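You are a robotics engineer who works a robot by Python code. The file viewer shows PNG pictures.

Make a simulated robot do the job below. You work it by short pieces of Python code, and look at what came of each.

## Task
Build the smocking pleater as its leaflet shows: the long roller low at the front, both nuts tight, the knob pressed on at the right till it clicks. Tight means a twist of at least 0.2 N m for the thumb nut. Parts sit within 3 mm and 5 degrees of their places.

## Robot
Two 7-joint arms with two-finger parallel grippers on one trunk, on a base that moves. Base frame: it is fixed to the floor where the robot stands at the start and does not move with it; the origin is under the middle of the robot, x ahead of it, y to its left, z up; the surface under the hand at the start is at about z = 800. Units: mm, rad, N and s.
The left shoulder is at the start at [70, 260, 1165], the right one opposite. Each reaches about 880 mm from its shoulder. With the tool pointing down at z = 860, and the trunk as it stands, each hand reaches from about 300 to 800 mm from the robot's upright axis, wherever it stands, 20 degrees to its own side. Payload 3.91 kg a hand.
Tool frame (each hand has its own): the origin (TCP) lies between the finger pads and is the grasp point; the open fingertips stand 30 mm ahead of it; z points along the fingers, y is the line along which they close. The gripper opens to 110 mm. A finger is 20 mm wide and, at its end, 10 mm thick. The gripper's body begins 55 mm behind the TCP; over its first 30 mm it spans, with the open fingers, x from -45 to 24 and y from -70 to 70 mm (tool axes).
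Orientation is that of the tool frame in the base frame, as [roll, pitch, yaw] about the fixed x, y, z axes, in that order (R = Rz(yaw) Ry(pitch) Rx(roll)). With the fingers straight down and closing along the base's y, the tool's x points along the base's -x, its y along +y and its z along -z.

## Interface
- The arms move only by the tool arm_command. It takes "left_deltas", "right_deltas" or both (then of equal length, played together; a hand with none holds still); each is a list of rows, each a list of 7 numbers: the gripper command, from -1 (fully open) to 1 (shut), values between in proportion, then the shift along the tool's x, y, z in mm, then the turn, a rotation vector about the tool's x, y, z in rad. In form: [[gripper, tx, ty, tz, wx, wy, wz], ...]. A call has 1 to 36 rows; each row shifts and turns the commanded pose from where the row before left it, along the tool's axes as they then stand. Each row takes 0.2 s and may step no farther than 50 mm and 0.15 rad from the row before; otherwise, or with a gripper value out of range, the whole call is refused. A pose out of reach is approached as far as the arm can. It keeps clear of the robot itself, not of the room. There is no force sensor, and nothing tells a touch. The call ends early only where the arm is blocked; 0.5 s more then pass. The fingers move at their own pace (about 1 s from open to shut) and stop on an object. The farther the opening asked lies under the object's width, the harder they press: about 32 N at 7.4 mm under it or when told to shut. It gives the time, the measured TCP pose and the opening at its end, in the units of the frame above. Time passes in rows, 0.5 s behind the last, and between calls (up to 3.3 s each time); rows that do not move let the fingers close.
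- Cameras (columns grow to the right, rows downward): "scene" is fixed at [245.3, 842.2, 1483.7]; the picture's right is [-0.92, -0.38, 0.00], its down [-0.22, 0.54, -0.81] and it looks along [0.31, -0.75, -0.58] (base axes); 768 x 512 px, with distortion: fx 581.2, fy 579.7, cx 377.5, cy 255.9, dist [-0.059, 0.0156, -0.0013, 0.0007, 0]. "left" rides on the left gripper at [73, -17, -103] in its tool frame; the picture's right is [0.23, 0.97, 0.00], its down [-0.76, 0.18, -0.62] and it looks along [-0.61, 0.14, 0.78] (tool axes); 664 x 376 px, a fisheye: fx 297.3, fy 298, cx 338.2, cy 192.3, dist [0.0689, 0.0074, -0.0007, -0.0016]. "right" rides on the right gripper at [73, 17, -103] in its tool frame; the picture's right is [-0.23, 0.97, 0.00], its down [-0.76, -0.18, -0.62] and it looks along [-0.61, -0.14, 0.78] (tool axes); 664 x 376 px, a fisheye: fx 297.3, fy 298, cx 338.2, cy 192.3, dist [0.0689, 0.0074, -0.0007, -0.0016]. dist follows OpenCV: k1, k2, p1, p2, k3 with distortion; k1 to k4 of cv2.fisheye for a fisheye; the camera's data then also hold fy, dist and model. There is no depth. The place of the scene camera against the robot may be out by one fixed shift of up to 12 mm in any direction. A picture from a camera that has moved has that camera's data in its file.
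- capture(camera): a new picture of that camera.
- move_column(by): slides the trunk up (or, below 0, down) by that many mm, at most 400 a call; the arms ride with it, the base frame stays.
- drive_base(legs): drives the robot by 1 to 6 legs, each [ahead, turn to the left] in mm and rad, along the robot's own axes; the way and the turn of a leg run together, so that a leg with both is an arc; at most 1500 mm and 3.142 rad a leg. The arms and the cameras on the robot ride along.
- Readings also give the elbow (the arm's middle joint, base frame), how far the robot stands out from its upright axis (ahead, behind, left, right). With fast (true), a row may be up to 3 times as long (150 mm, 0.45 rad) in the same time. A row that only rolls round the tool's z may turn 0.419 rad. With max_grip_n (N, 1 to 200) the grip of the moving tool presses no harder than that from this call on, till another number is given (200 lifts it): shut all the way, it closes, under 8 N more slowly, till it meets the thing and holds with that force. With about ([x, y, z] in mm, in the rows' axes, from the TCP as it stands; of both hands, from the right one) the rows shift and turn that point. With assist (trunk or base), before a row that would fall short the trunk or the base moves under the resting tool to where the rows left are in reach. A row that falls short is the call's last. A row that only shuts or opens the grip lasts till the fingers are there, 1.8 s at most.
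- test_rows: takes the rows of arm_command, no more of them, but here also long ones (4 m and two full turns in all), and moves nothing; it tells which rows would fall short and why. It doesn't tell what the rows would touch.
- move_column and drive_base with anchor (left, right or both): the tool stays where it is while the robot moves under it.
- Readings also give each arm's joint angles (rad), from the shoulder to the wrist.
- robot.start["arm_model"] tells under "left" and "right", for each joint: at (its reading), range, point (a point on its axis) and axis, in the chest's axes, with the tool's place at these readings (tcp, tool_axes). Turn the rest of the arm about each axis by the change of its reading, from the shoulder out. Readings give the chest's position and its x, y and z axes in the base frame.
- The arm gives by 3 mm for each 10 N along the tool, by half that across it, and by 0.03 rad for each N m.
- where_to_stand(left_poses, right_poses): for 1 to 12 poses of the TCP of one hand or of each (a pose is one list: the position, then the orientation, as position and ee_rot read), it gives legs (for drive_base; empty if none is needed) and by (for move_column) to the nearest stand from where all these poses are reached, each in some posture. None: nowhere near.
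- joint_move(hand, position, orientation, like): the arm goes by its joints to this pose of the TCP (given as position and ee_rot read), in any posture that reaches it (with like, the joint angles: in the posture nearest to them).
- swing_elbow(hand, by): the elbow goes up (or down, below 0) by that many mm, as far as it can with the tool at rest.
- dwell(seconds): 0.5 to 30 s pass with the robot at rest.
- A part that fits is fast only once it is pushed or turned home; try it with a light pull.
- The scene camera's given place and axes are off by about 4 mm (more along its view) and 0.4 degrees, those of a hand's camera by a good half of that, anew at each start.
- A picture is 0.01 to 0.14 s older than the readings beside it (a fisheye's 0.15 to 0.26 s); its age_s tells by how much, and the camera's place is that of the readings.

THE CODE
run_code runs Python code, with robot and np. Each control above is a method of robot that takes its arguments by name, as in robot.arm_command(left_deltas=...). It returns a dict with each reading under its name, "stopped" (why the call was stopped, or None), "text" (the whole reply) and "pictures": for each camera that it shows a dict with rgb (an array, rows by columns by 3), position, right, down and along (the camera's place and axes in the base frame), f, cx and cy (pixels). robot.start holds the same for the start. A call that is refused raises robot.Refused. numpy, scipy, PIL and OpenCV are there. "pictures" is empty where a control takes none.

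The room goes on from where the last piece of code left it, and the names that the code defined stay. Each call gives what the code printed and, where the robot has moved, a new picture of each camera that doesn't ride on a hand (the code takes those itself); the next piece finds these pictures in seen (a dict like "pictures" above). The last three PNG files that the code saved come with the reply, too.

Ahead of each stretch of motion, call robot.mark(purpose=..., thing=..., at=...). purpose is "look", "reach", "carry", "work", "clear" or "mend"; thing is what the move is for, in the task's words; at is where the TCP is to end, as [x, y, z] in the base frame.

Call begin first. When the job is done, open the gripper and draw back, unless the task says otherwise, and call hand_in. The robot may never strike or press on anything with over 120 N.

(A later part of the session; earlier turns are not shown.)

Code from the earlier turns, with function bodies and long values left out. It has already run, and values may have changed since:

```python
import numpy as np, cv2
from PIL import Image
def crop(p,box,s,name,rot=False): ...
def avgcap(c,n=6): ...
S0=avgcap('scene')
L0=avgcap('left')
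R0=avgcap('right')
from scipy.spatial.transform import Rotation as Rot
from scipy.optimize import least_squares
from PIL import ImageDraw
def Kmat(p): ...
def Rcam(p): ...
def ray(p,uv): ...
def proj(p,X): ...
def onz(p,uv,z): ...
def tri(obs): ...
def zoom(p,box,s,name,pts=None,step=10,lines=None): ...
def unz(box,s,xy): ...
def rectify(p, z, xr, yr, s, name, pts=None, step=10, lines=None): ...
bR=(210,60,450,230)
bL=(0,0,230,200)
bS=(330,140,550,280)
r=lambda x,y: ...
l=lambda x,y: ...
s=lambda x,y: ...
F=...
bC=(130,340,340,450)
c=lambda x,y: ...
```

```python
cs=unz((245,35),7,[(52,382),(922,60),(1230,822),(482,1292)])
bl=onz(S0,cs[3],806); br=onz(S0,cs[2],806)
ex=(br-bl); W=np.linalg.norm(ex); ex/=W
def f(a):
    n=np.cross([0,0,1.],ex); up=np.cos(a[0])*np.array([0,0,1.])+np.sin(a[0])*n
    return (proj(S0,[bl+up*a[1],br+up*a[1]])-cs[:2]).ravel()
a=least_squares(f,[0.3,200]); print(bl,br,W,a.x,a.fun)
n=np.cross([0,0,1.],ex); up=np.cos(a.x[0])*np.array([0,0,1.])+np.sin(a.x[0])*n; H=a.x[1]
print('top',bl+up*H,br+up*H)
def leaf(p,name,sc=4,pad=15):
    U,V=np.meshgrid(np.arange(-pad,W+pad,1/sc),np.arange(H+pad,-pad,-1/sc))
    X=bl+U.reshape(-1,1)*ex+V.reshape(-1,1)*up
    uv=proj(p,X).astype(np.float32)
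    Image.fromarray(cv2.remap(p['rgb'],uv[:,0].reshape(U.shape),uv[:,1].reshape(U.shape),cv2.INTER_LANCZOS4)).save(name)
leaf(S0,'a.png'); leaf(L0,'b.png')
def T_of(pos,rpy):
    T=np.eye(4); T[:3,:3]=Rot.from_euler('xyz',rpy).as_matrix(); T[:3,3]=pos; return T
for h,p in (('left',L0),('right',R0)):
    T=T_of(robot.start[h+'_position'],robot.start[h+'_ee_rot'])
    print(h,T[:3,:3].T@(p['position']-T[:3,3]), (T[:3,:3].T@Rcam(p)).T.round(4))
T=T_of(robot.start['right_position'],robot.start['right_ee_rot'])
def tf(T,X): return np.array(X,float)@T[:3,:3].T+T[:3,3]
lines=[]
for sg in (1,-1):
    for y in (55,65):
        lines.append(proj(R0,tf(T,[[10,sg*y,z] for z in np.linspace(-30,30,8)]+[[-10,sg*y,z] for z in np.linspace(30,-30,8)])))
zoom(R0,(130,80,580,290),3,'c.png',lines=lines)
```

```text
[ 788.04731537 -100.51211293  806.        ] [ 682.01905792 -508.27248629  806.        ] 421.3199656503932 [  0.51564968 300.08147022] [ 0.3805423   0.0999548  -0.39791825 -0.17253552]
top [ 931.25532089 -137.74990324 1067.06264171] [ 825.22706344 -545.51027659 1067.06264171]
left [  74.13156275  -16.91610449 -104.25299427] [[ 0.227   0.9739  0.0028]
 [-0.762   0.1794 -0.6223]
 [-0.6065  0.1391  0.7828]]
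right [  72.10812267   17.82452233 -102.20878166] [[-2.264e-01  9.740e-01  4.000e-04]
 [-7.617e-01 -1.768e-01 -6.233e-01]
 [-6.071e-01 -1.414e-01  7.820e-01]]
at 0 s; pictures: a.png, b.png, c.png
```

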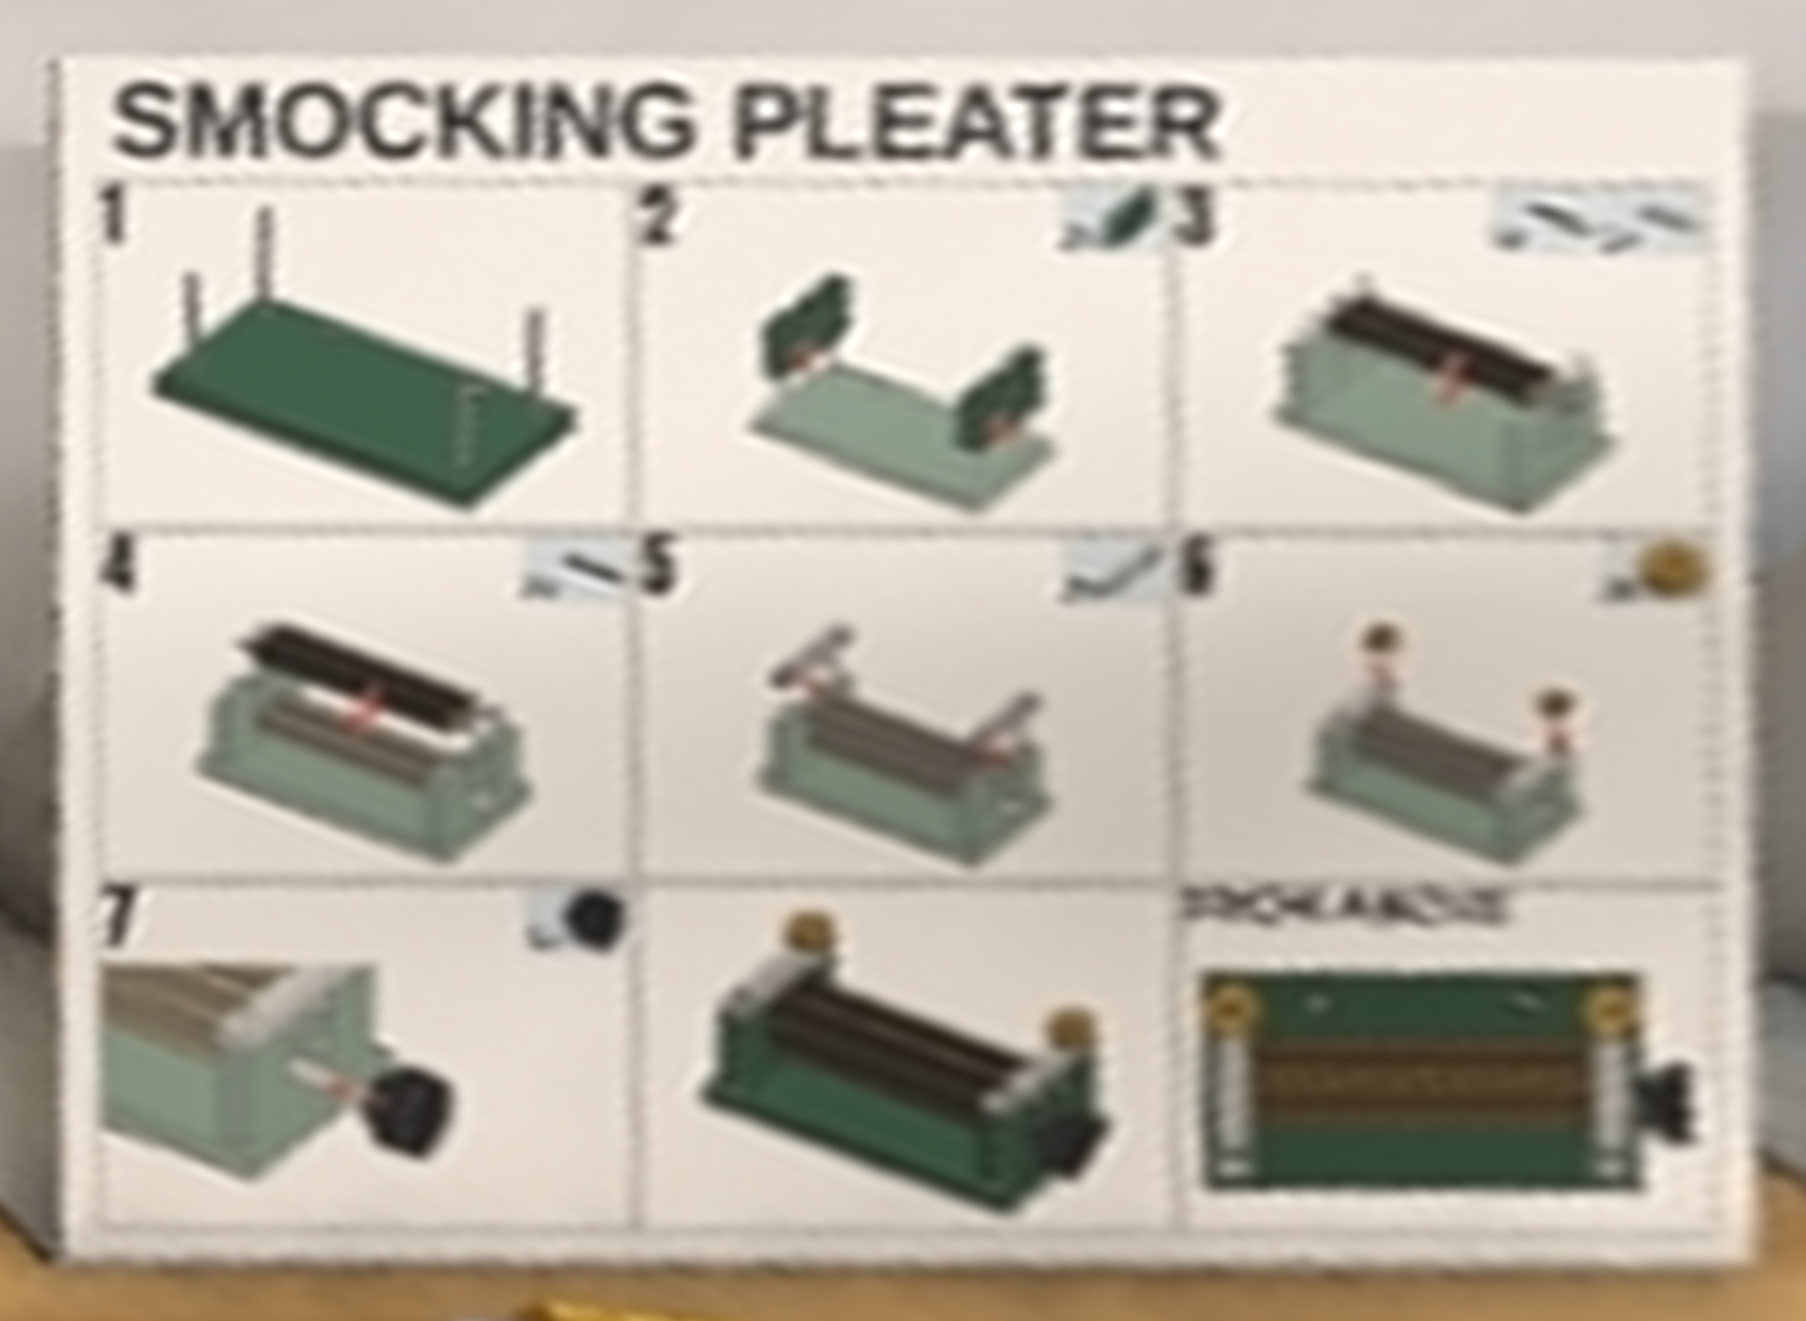

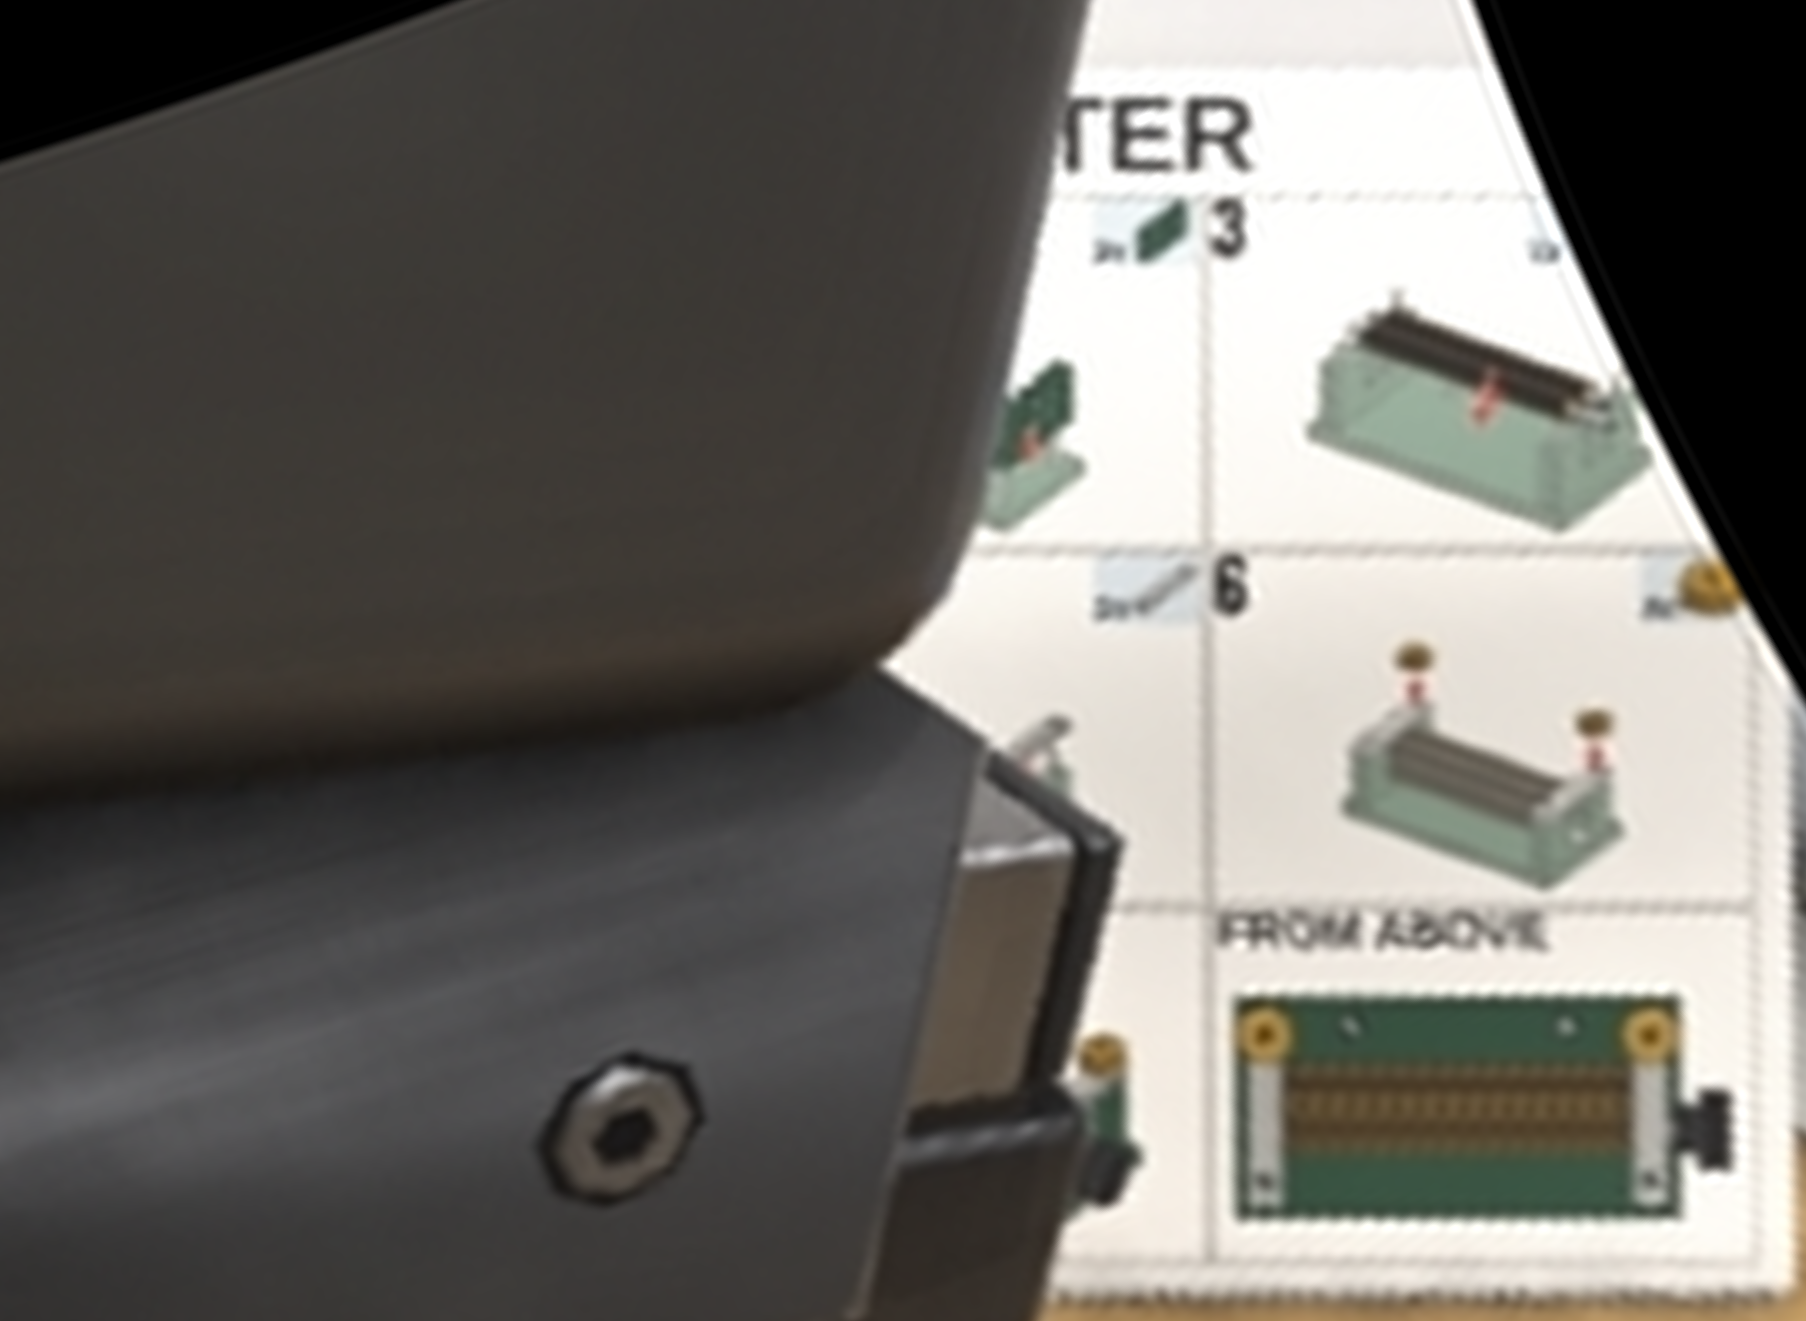

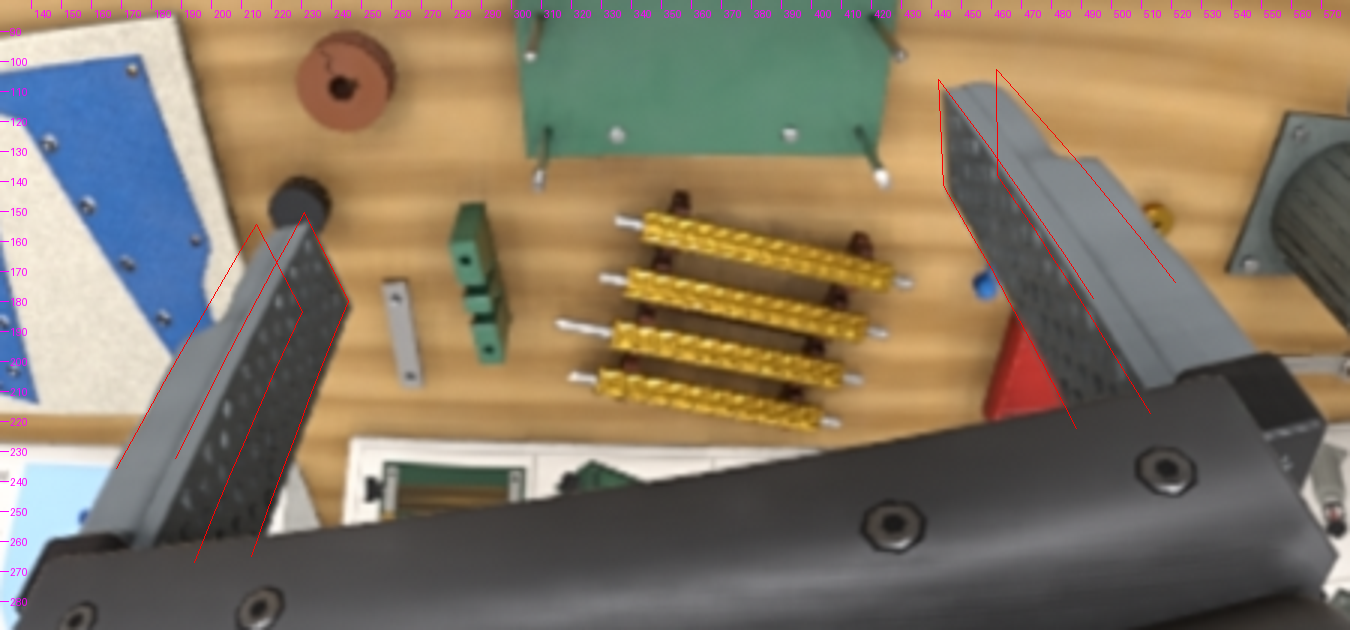

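```python
from scipy.spatial.transform import Slerp
from scipy.interpolate import CubicSpline, PchipInterpolator
def Rdown(yaw_deg): # yaw 0: tool x=-X, y=+Y, z=-Z
    return Rot.from_euler('z',yaw_deg,degrees=True).as_matrix()@np.diag([-1.,1,-1])
def TT(pos,R):
    T=np.eye(4); T[:3,:3]=R if np.ndim(R)==2 else Rdown(R); T[:3,3]=pos; return T
CMD={h:TT(robot.start[h+'_position'],0) for h in('left','right')}
GRIP={'left':110.,'right':110.}
LAST=robot.start
def meas(h,r=None):
    r=r or LAST; return T_of(r[h+'_position'],r[h+'_ee_rot'])
def gcmd(w): return float(np.clip(1-w/55.,-1,1))
def path(T0,wps,v=200.,w=0.6,blend=25.,nmin=2,ease=True):
    # poses through waypoints with rounded corners and eased speed
    Ts=[T0]+list(wps)
    P=np.array([T[:3,3] for T in Ts]); Rs=Rot.from_matrix([T[:3,:3] for T in Ts])
    dur=[max(np.linalg.norm(P[i+1]-P[i])/v,(Rs[i].inv()*Rs[i+1]).magnitude()/w,1e-3) for i in range(len(Ts)-1)]
    t=np.r_[0,np.cumsum(dur)]; tot=t[-1]
    tt=np.linspace(0,tot,2001)
    Pp=np.stack([np.interp(tt,t,P[:,k]) for k in range(3)],1)
    if blend>0 and len(Ts)>2:
        for i in range(1,len(Ts)-1):
            b=min(blend/v,dur[i-1]*.5,dur[i]*.5)
            a0=np.array([np.interp(t[i]-b,t,P[:,k]) for k in range(3)]); a2=np.array([np.interp(t[i]+b,t,P[:,k]) for k in range(3)])
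            m=(tt>t[i]-b)&(tt<t[i]+b); u=((tt[m]-t[i]+b)/(2*b))[:,None]
            Pp[m]=(1-u)**2*a0+2*u*(1-u)*P[i]+u**2*a2
    n=max(nmin,int(np.ceil(tot/0.2))+(2 if ease and tot>0.3 else 0))
    if ease and n>=4:
        wt=np.ones(n); wt[0]=wt[-1]=.3; wt[1]=wt[-2]=.7
    else: wt=np.ones(n)
    ts=np.cumsum(wt)/wt.sum()*tot; ts[-1]=tot
    sl=Slerp(t,Rs)
    return [TT([np.interp(q,tt,Pp[:,k]) for k in range(3)],sl(min(q,tot)).as_matrix()) for q in ts]
def rows_of(T0,Ts,ws):
    rows=[];T=T0
    for Tn,w in zip(Ts,ws):
        D=np.linalg.inv(T)@Tn
        rows.append([gcmd(w)]+[float(x) for x in D[:3,3]]+[float(x) for x in Rot.from_matrix(D[:3,:3]).as_rotvec()]); T=Tn
    return rows
def report(h):
    M=meas(h); C=CMD[h]
    e=Rot.from_matrix(M[:3,:3]@C[:3,:3].T).as_rotvec()
    print(h,'t',LAST['time_s'],'pos',M[:3,3],'err',np.round(M[:3,3]-C[:3,3],1),'rot',np.round(e,4),'w',LAST[h+'_gripper_width'],'q',LAST[h+'_joint angles'],'stop',LAST['stopped'])
def play(d,**kw):
    # d: hand -> (poses, widths)
    global LAST
    n=max(len(v[0]) for v in d.values())
    for h in d:
        Ts,ws=d[h]; ws=list(ws) if np.ndim(ws) else [ws]*len(Ts)
        d[h]=(list(Ts)+[Ts[-1]]*(n-len(Ts)),ws+[ws[-1]]*(n-len(ws)))
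    for i in range(0,n,36):
        a={h+'_deltas':rows_of(CMD[h],d[h][0][i:i+36],d[h][1][i:i+36]) for h in d}
        LAST=robot.arm_command(**a,**kw)
        for h in d: CMD[h]=d[h][0][min(i+36,n)-1].copy(); GRIP[h]=d[h][1][min(i+36,n)-1]
        if LAST['stopped']:
            print('STOPPED',LAST['text']); break
    for h in d: report(h)
    return LAST
def go(h,wps,width=None,v=200.,w=0.6,blend=25.,**kw):
    Ts=path(CMD[h],wps,v,w,blend)
    return play({h:(Ts,GRIP[h] if width is None else width)},**kw)
def grip(h,width,**kw): return play({h:([CMD[h]],width)},**kw)
def test(h,wps,v=200.,w=0.6,T0=None):
    Ts=wps
    r=robot.test_rows(**{h+'_deltas':rows_of(CMD[h],Ts,[GRIP[h]]*len(Ts))}); print(r['text'])
PIC={'S0':S0,'L0':L0,'R0':R0}
for k,h in(('L0','left'),('R0','right')):
    PIC[k]['hand']=h; PIC[k]['M']=meas(h); PIC[k]['C']=CMD[h].copy(); PIC[k]['w']=110
def snap(c,name,n=4,save=None):
    p=avgcap(c,n)
    if c!='scene':
        p['hand']=c; p['M']=meas(c); p['C']=CMD[c].copy(); p['w']=LAST[c+'_gripper_width']
        M=p['M']; print(name,'cam in tool',np.round(M[:3,:3].T@(p['position']-M[:3,3]),1),np.round((M[:3,:3].T@Rcam(p)).T[[0,2]].ravel(),4))
    PIC[name]=p
    if save: zoom(p,(0,0,p['rgb'].shape[1],p['rgb'].shape[0]),2,save,step=50)
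    return p
test('right',[TT([410,-260,1050],-3),TT([537,-344,905],-7),TT([537,-344,852],-7),TT([537,-344,950],-7),TT([420,-272,950],-12),TT([420,-272,860],-12)])
robot.mark(purpose='reach',thing='right side cheek',at=[537,-344,852])
go('right',[TT([405,-258,1040],-4)],width=46)
snap('right','R1',save='a.png')
print(LAST['text'])
```

```text
right hand would fall short: row 1, 2, 3, 4, 5 (row 1: joint 5, 7 at its end (1 is at the shoulder); short by 50.0 mm and 0.017 rad; the last pose is in reach with the trunk moved by -50.0 mm; with assist the robot looks for a place from which the rows are in reach)
right t 2.0 pos [ 389.7 -247.6 1065.3] err [-15.3  10.4  25.3] rot [ 0.0013 -0.0041  0.0062] w 46.0 q [2.161, 0.712, -1.684, 2.347, -1.449, 0.506, -3.009] stop None
R1 cam in tool [  72.1   17.3 -102.4] [-2.281e-01  9.736e-01  5.000e-04 -6.051e-01 -1.422e-01  7.833e-01]
time_s: 2.0
left_position: [379.5, 76.2, 1085.9]
left_ee_rot: [3.14, -0.001, -3.14]
left_gripper_width: 110.1
left_joint angles: [2.393, 0.208, -1.904, 2.171, -0.974, 0.578, -2.705]
left_elbow: [333.7, 308.4, 1436.1]
right_position: [389.7, -247.6, 1065.3]
right_ee_rot: [3.14, 0.004, 3.078]
right_gripper_width: 46.0
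right_joint angles: [2.161, 0.712, -1.684, 2.347, -1.449, 0.506, -3.009]
right_elbow: [324.6, -483.1, 1332.4]
right hand out of reach, approached as far as the arm can: row 6 (row 6: joint 5, 7 at its end (1 is at the shoulder); short by 24.0 mm and 0.0 rad)
right joints allow a turn about the tool's z of: [5.934, 0.0]
trunk travel left (down, up): [-675.0, 265.0]
robot x, y, heading: [-0.5, 0.3, 0.002]
stands out: [436.0, 284.0, 385.0, 553.0]
chest position: [0.3, 0.2, 1164.3]
chest axes: [[1.0, 0.0, -0.0004], [0.0, 1.0, 0.0002], [0.0004, -0.0002, 1.0]]
at 2 s; pictures: scene, a.png
```

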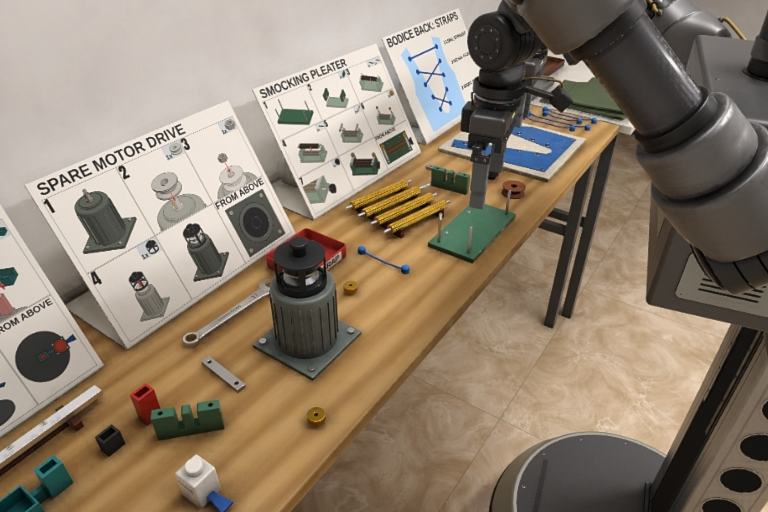

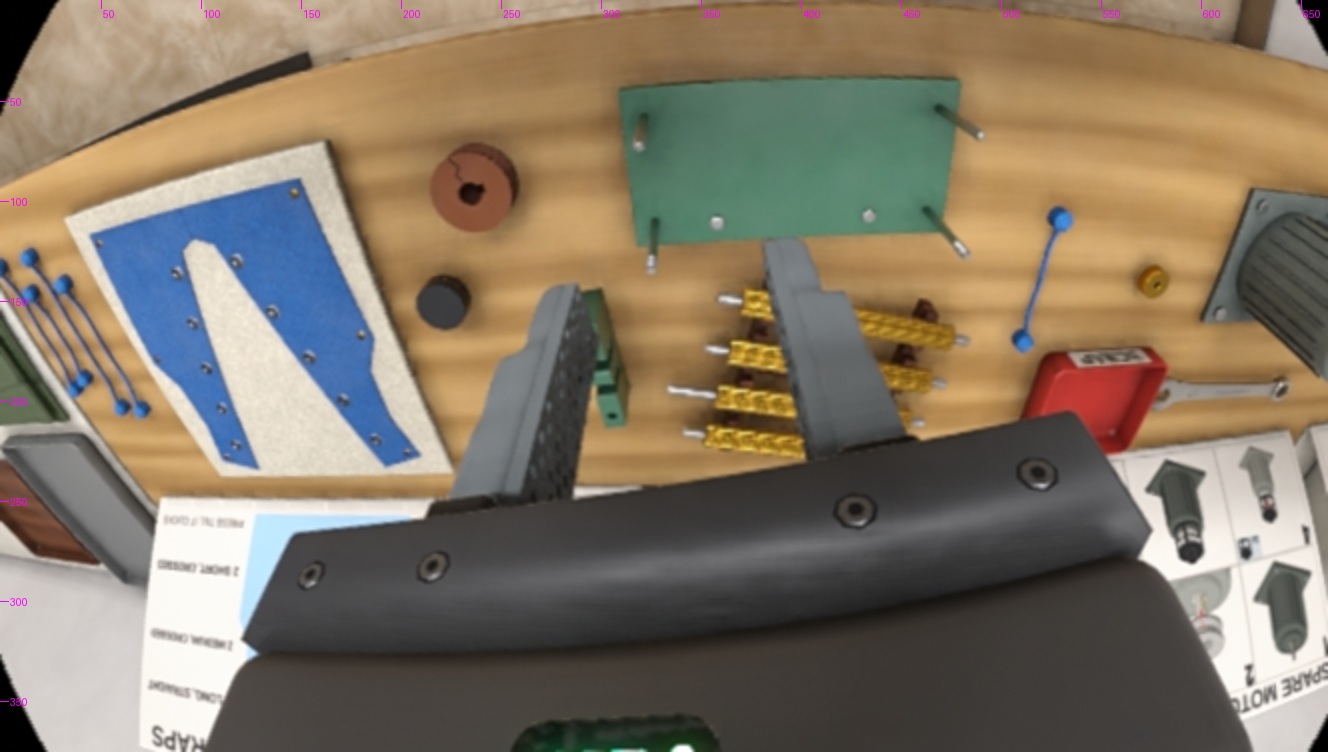

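```python
AM=robot.start['arm_model']
def chestT(r=None):
    r=r or LAST
    T=np.eye(4); T[:3,:3]=np.array(r['chest axes']).T; T[:3,3]=r['chest position']; return T
def fk(h,q,ch=None,all=False):
    m=AM[h]; T=np.eye(4); pts=[];axs=[]
    for i in range(7):
        a=np.array(m['axis'][i]); a=a/np.linalg.norm(a); p=np.array(m['point'][i])
        pts.append(tf(T,p)); axs.append(T[:3,:3]@a)
        R=Rot.from_rotvec(a*(q[i]-m['at'][i])).as_matrix(); D=np.eye(4); D[:3,:3]=R; D[:3,3]=p-R@p
        T=T@D
    E=np.eye(4); E[:3,:3]=Rot.from_matrix(np.array(m['tool_axes']).T).as_matrix(); E[:3,3]=m['tcp']
    ch=chestT() if ch is None else ch
    if all: return ch@T@E,tf(ch,pts),np.array(axs)@ch[:3,:3].T
    return ch@T@E
print(fk('right',LAST['right_joint angles']).round(3),meas('right').round(3))
def ik(h,T,q0,dz=0,wm=0.02):
    rg=np.array(AM[h]['range']); ch=chestT().copy(); ch[2,3]+=dz
    mid=rg.mean(1); half=(rg[:,1]-rg[:,0])/2
    def f(q):
        F=fk(h,q,ch)
        return np.r_[(F[:3,3]-T[:3,3])/1.,Rot.from_matrix(F[:3,:3]@T[:3,:3].T).as_rotvec()*200,wm*(q-q0),0.3*((q-mid)/half)**6]
    s=least_squares(f,np.clip(q0,rg[:,0]+1e-3,rg[:,1]-1e-3),bounds=(rg[:,0],rg[:,1]))
    return s.x,np.linalg.norm(s.fun[:6]),np.min(np.minimum(s.x-rg[:,0],rg[:,1]-s.x)),fk(h,s.x,ch,True)[1][3]
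np.set_printoptions(suppress=True,precision=3,linewidth=160)
q0=np.array(LAST['right_joint angles'])
for pos in ([537,-344,900],[537,-344,850],[420,-272,950],[420,-272,860]):
    for yaw in (-10,-100,-190):
        qq=q0.copy(); qq[6]=-3+np.radians(-yaw); 
        q,e,m,el=ik('right',TT(pos,yaw),qq); print(pos,yaw,q,round(e,2),round(m,2),el.round())
print(robot.test_rows(right_deltas=[[0,0,0,0,0,0,0]])['text'])
CMD['right']=TT(meas('right')[:3,3],meas('right')[:3,:3])
def test(h,wps,v=200.,w=0.6,fine=False):
    Ts=path(CMD[h],wps,v,w) if fine else wps
    r=robot.test_rows(**{h+'_deltas':rows_of(CMD[h],Ts,[GRIP[h]]*len(Ts))}); print('TEST',r['text']); return r
test('right',[TT([490,-313,961],-7),TT([537,-344,905],-7),TT([537,-344,852],-7),TT([537,-344,950],-7),TT([420,-272,950],-12),TT([420,-272,860],-12)])
test('right',[TT([490,-313,961],-97),TT([537,-344,905],-187),TT([537,-344,852],-187),TT([537,-344,950],-187),TT([420,-272,950],-192),TT([420,-272,860],-192)])
test('right',[TT([490,-313,961],-60),TT([537,-344,905],-97),TT([537,-344,852],-97),TT([537,-344,950],-97),TT([420,-272,950],-102),TT([420,-272,860],-102)])
```

```text
[[-9.980000e-01  6.200000e-02  3.000000e-03  3.896810e+02]
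 [ 6.200000e-02  9.980000e-01  2.000000e-03 -2.479230e+02]
 [-3.000000e-03  2.000000e-03 -1.000000e+00  1.065191e+03]
 [ 0.000000e+00  0.000000e+00  0.000000e+00  1.000000e+00]] [[-9.9800e-01  6.4000e-02  4.0000e-03  3.8970e+02]
 [ 6.4000e-02  9.9800e-01  1.0000e-03 -2.4760e+02]
 [-4.0000e-03  2.0000e-03 -1.0000e+00  1.0653e+03]
 [ 0.0000e+00  0.0000e+00  0.0000e+00  1.0000e+00]]
[537, -344, 900] -10 [ 2.12   0.468 -2.566  1.935 -0.848  0.099 -3.002] 66.48 0.0 [ 378. -416. 1322.]
[537, -344, 900] -100 [ 1.894  0.709 -2.138  1.71  -1.189  0.193 -1.998] 0.0 0.28 [ 364. -486. 1245.]
[537, -344, 900] -190 [ 1.893  0.709 -2.137  1.71  -1.19   0.193 -0.428] 0.0 0.28 [ 364. -486. 1245.]
[537, -344, 850] -10 [ 1.999  0.451 -2.566  1.887 -0.829  0.02  -3.002] 67.84 0.0 [ 397. -410. 1285.]
[537, -344, 850] -100 [ 1.756  0.713 -2.088  1.664 -1.165  0.103 -2.031] 0.0 0.3 [ 372. -487. 1205.]
[537, -344, 850] -190 [ 1.755  0.713 -2.085  1.664 -1.167  0.102 -0.461] 0.0 0.3 [ 372. -487. 1205.]
[420, -272, 950] -10 [ 2.324  0.489 -2.566  2.279 -0.75   0.171 -3.002] 3.11 0.0 [ 337. -423. 1379.]
[420, -272, 950] -100 [ 2.079  0.694 -2.114  2.269 -1.172  0.168 -1.464] 0.0 0.24 [ 347. -481. 1300.]
[420, -272, 950] -190 [ 2.079  0.694 -2.114  2.269 -1.172  0.168  0.107] 0.0 0.24 [ 347. -481. 1300.]
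[420, -272, 860] -10 [ 2.061  0.465 -2.566  2.223 -0.739 -0.056 -3.002] 7.81 0.0 [ 387. -415. 1304.]
[420, -272, 860] -100 [ 1.807  0.693 -2.096  2.2   -1.163 -0.065 -1.522] 0.0 0.3 [ 374. -481. 1221.]
[420, -272, 860] -190 [ 1.807  0.693 -2.096  2.2   -1.163 -0.065  0.049] 0.0 0.3 [ 374. -481. 1221.]
every row is in reach
TEST right hand would fall short: row 1, 2, 3, 4, 5 (row 1: joint 5, 7 at its end (1 is at the shoulder); short by 155.0 mm and 0.07 rad; the last pose is in reach with the trunk moved by -50.0 mm; with assist the robot looks for a place from which the rows are in reach)
TEST every row is in reach
TEST every row is in reach
at 2 s; pictures: scene
```

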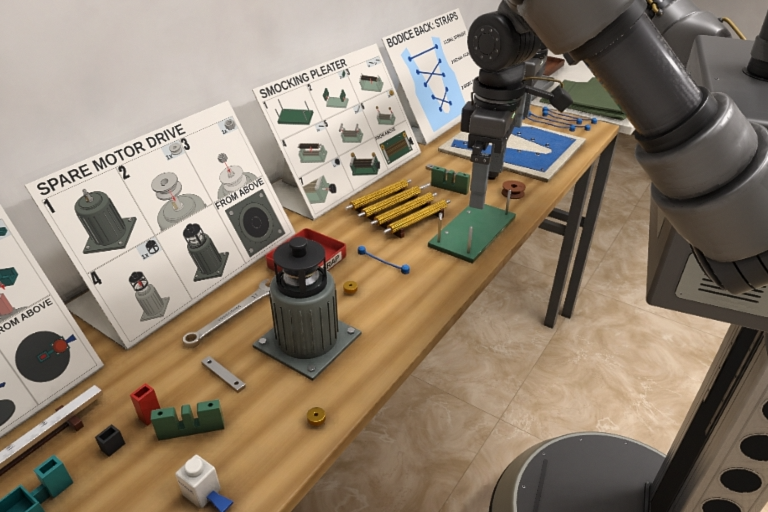

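```python
def safe_go(h,wps,**kw):
    r=test(h,wps)
    if 'every row is in reach' not in r['text']: raise Exception('not in reach')
    return go(h,wps,**kw)
safe_go('right',[TT([470,-300,975],-105)],w=0.7)
snap('right','R2',save='a.png')
safe_go('right',[TT([535,-343,925],-187)],w=0.7)
snap('right','R3',save='b.png')
snap('left','L1',save='c.png')
```

```text
TEST every row is in reach
right t 5.5 pos [ 467.3 -300.3  975.1] err [-2.7 -0.3  0.1] rot [ 0.003 -0.    -0.001] w 46.0 q [2.086, 0.73, -2.075, 2.061, -1.265, 0.267, -1.6] stop None
R2 cam in tool [  75.2   18.3 -102.4] [-0.228  0.974  0.001 -0.609 -0.143  0.78 ]
TEST every row is in reach
right t 8.6 pos [ 534.8 -342.5  926.5] err [-0.2  0.5  1.5] rot [0.002 0.003 0.004] w 46.0 q [1.911, 0.726, -2.065, 1.719, -1.276, 0.215, -0.492] stop None
R3 cam in tool [  73.9   16.4 -102.2] [-0.228  0.974 -0.001 -0.607 -0.141  0.782]
L1 cam in tool [  74.2  -16.9 -104.2] [ 0.227  0.974  0.003 -0.606  0.139  0.783]
at 9 s; pictures: scene, a.png, b.png, c.png
```

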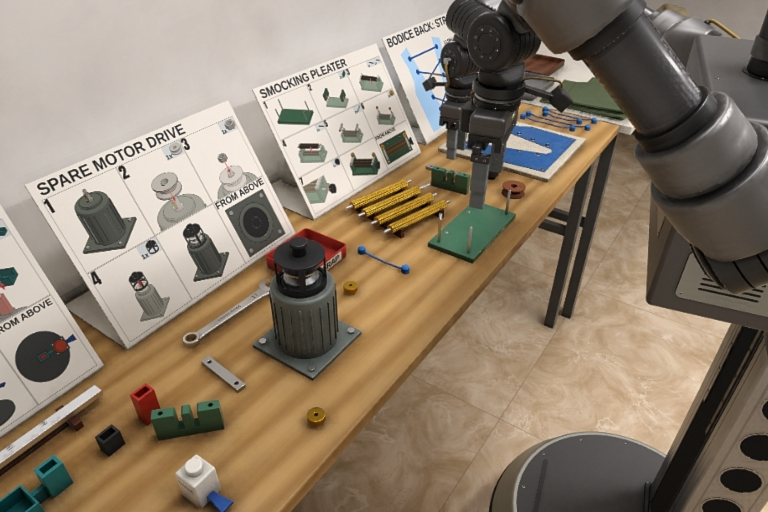

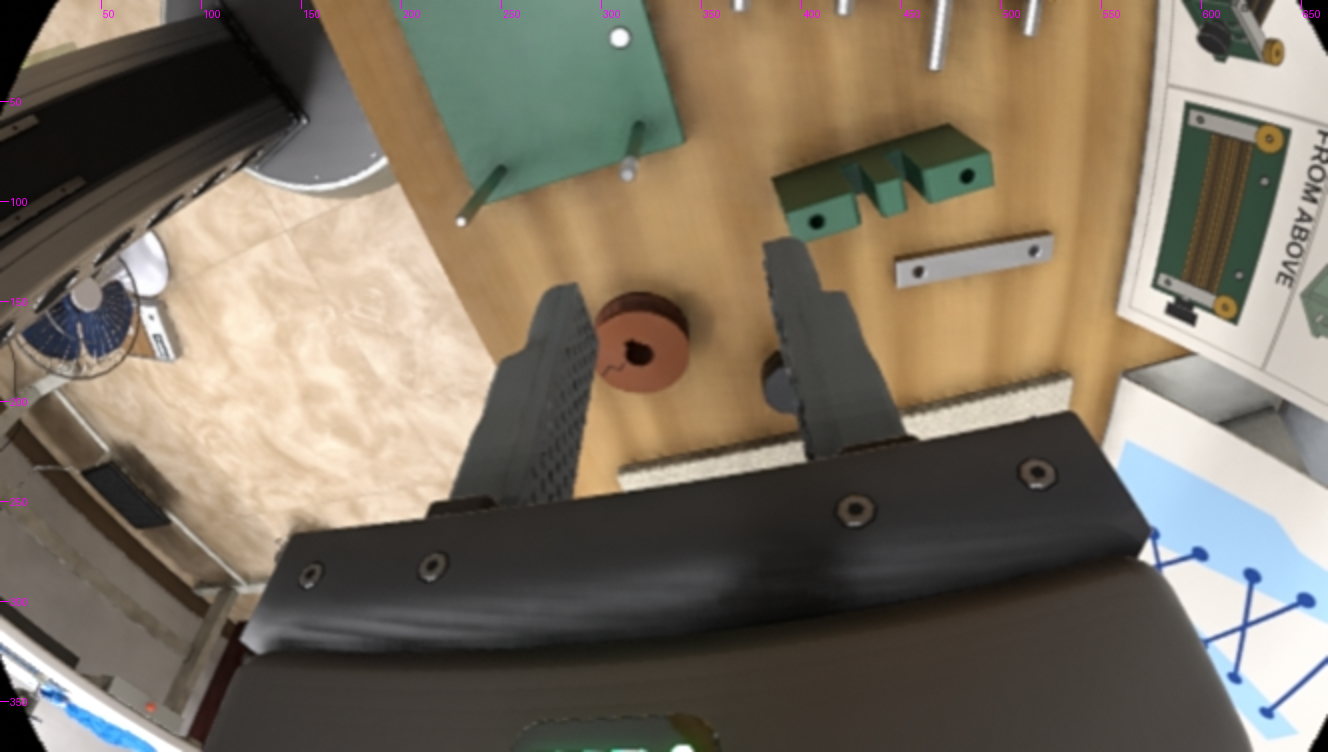

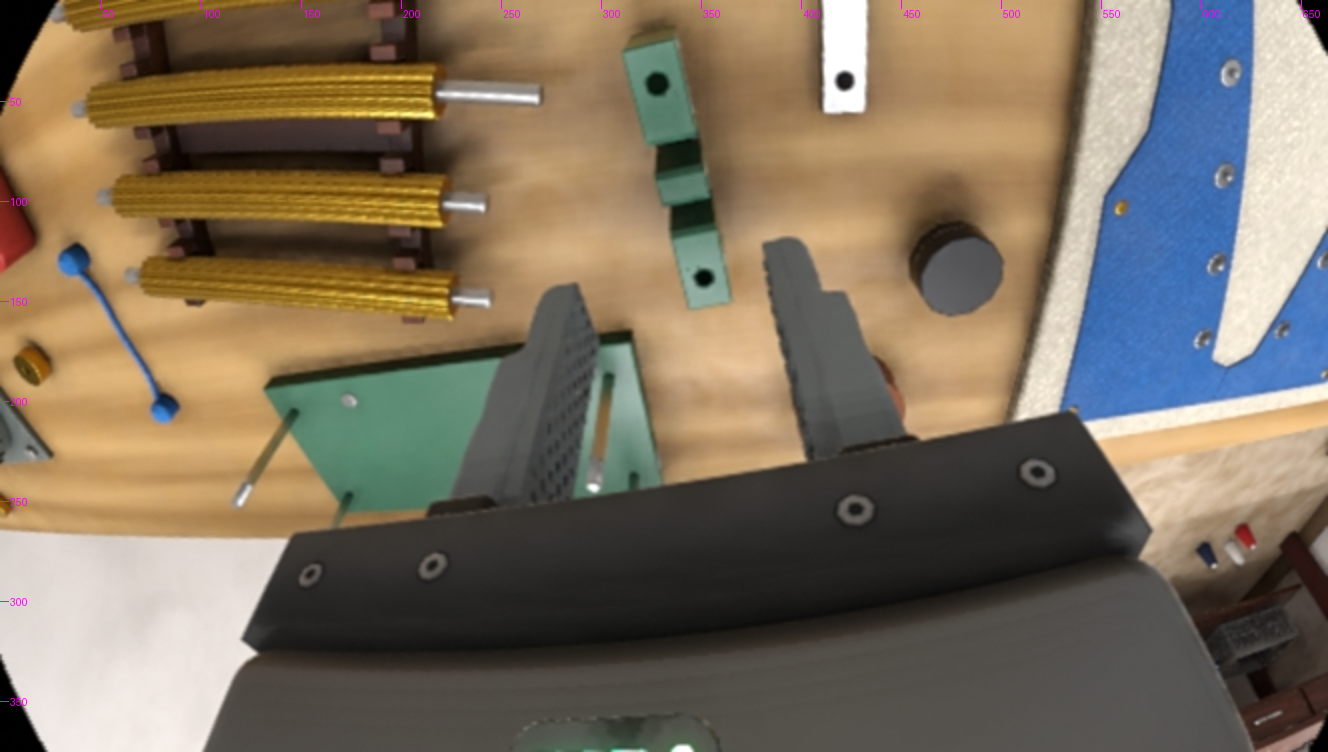

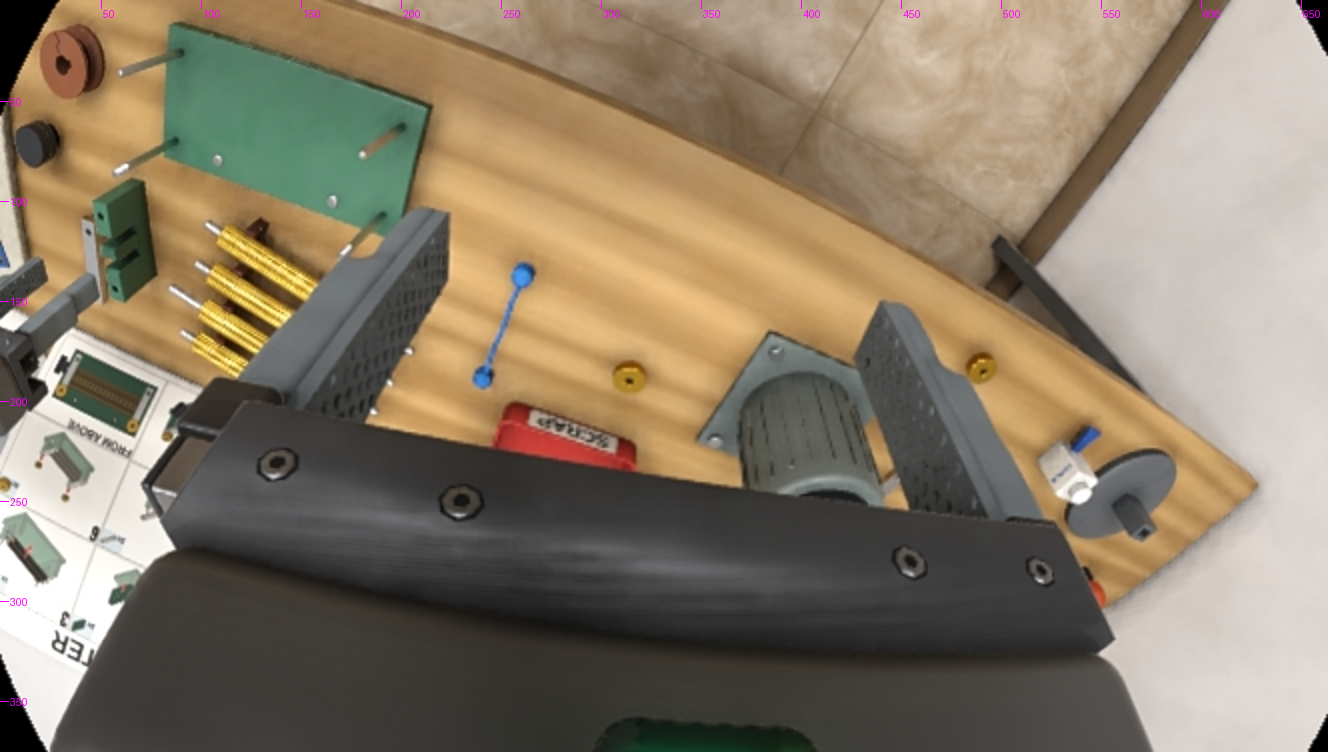

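```python
r_=robot.capture(camera='right'); print({k:v for k,v in r_.items() if k not in('pictures',)})
zoom(PIC['R2'],(210,0,540,200),5,'a.png')
zoom(PIC['R3'],(200,0,520,260),5,'b.png')
zoom(PIC['R1'],(200,30,500,230),5,'c.png')
```

```text
{'stopped': None, 'text': 'taken', 'taken': ''}
at 9 s; pictures: a.png, b.png, c.png
```

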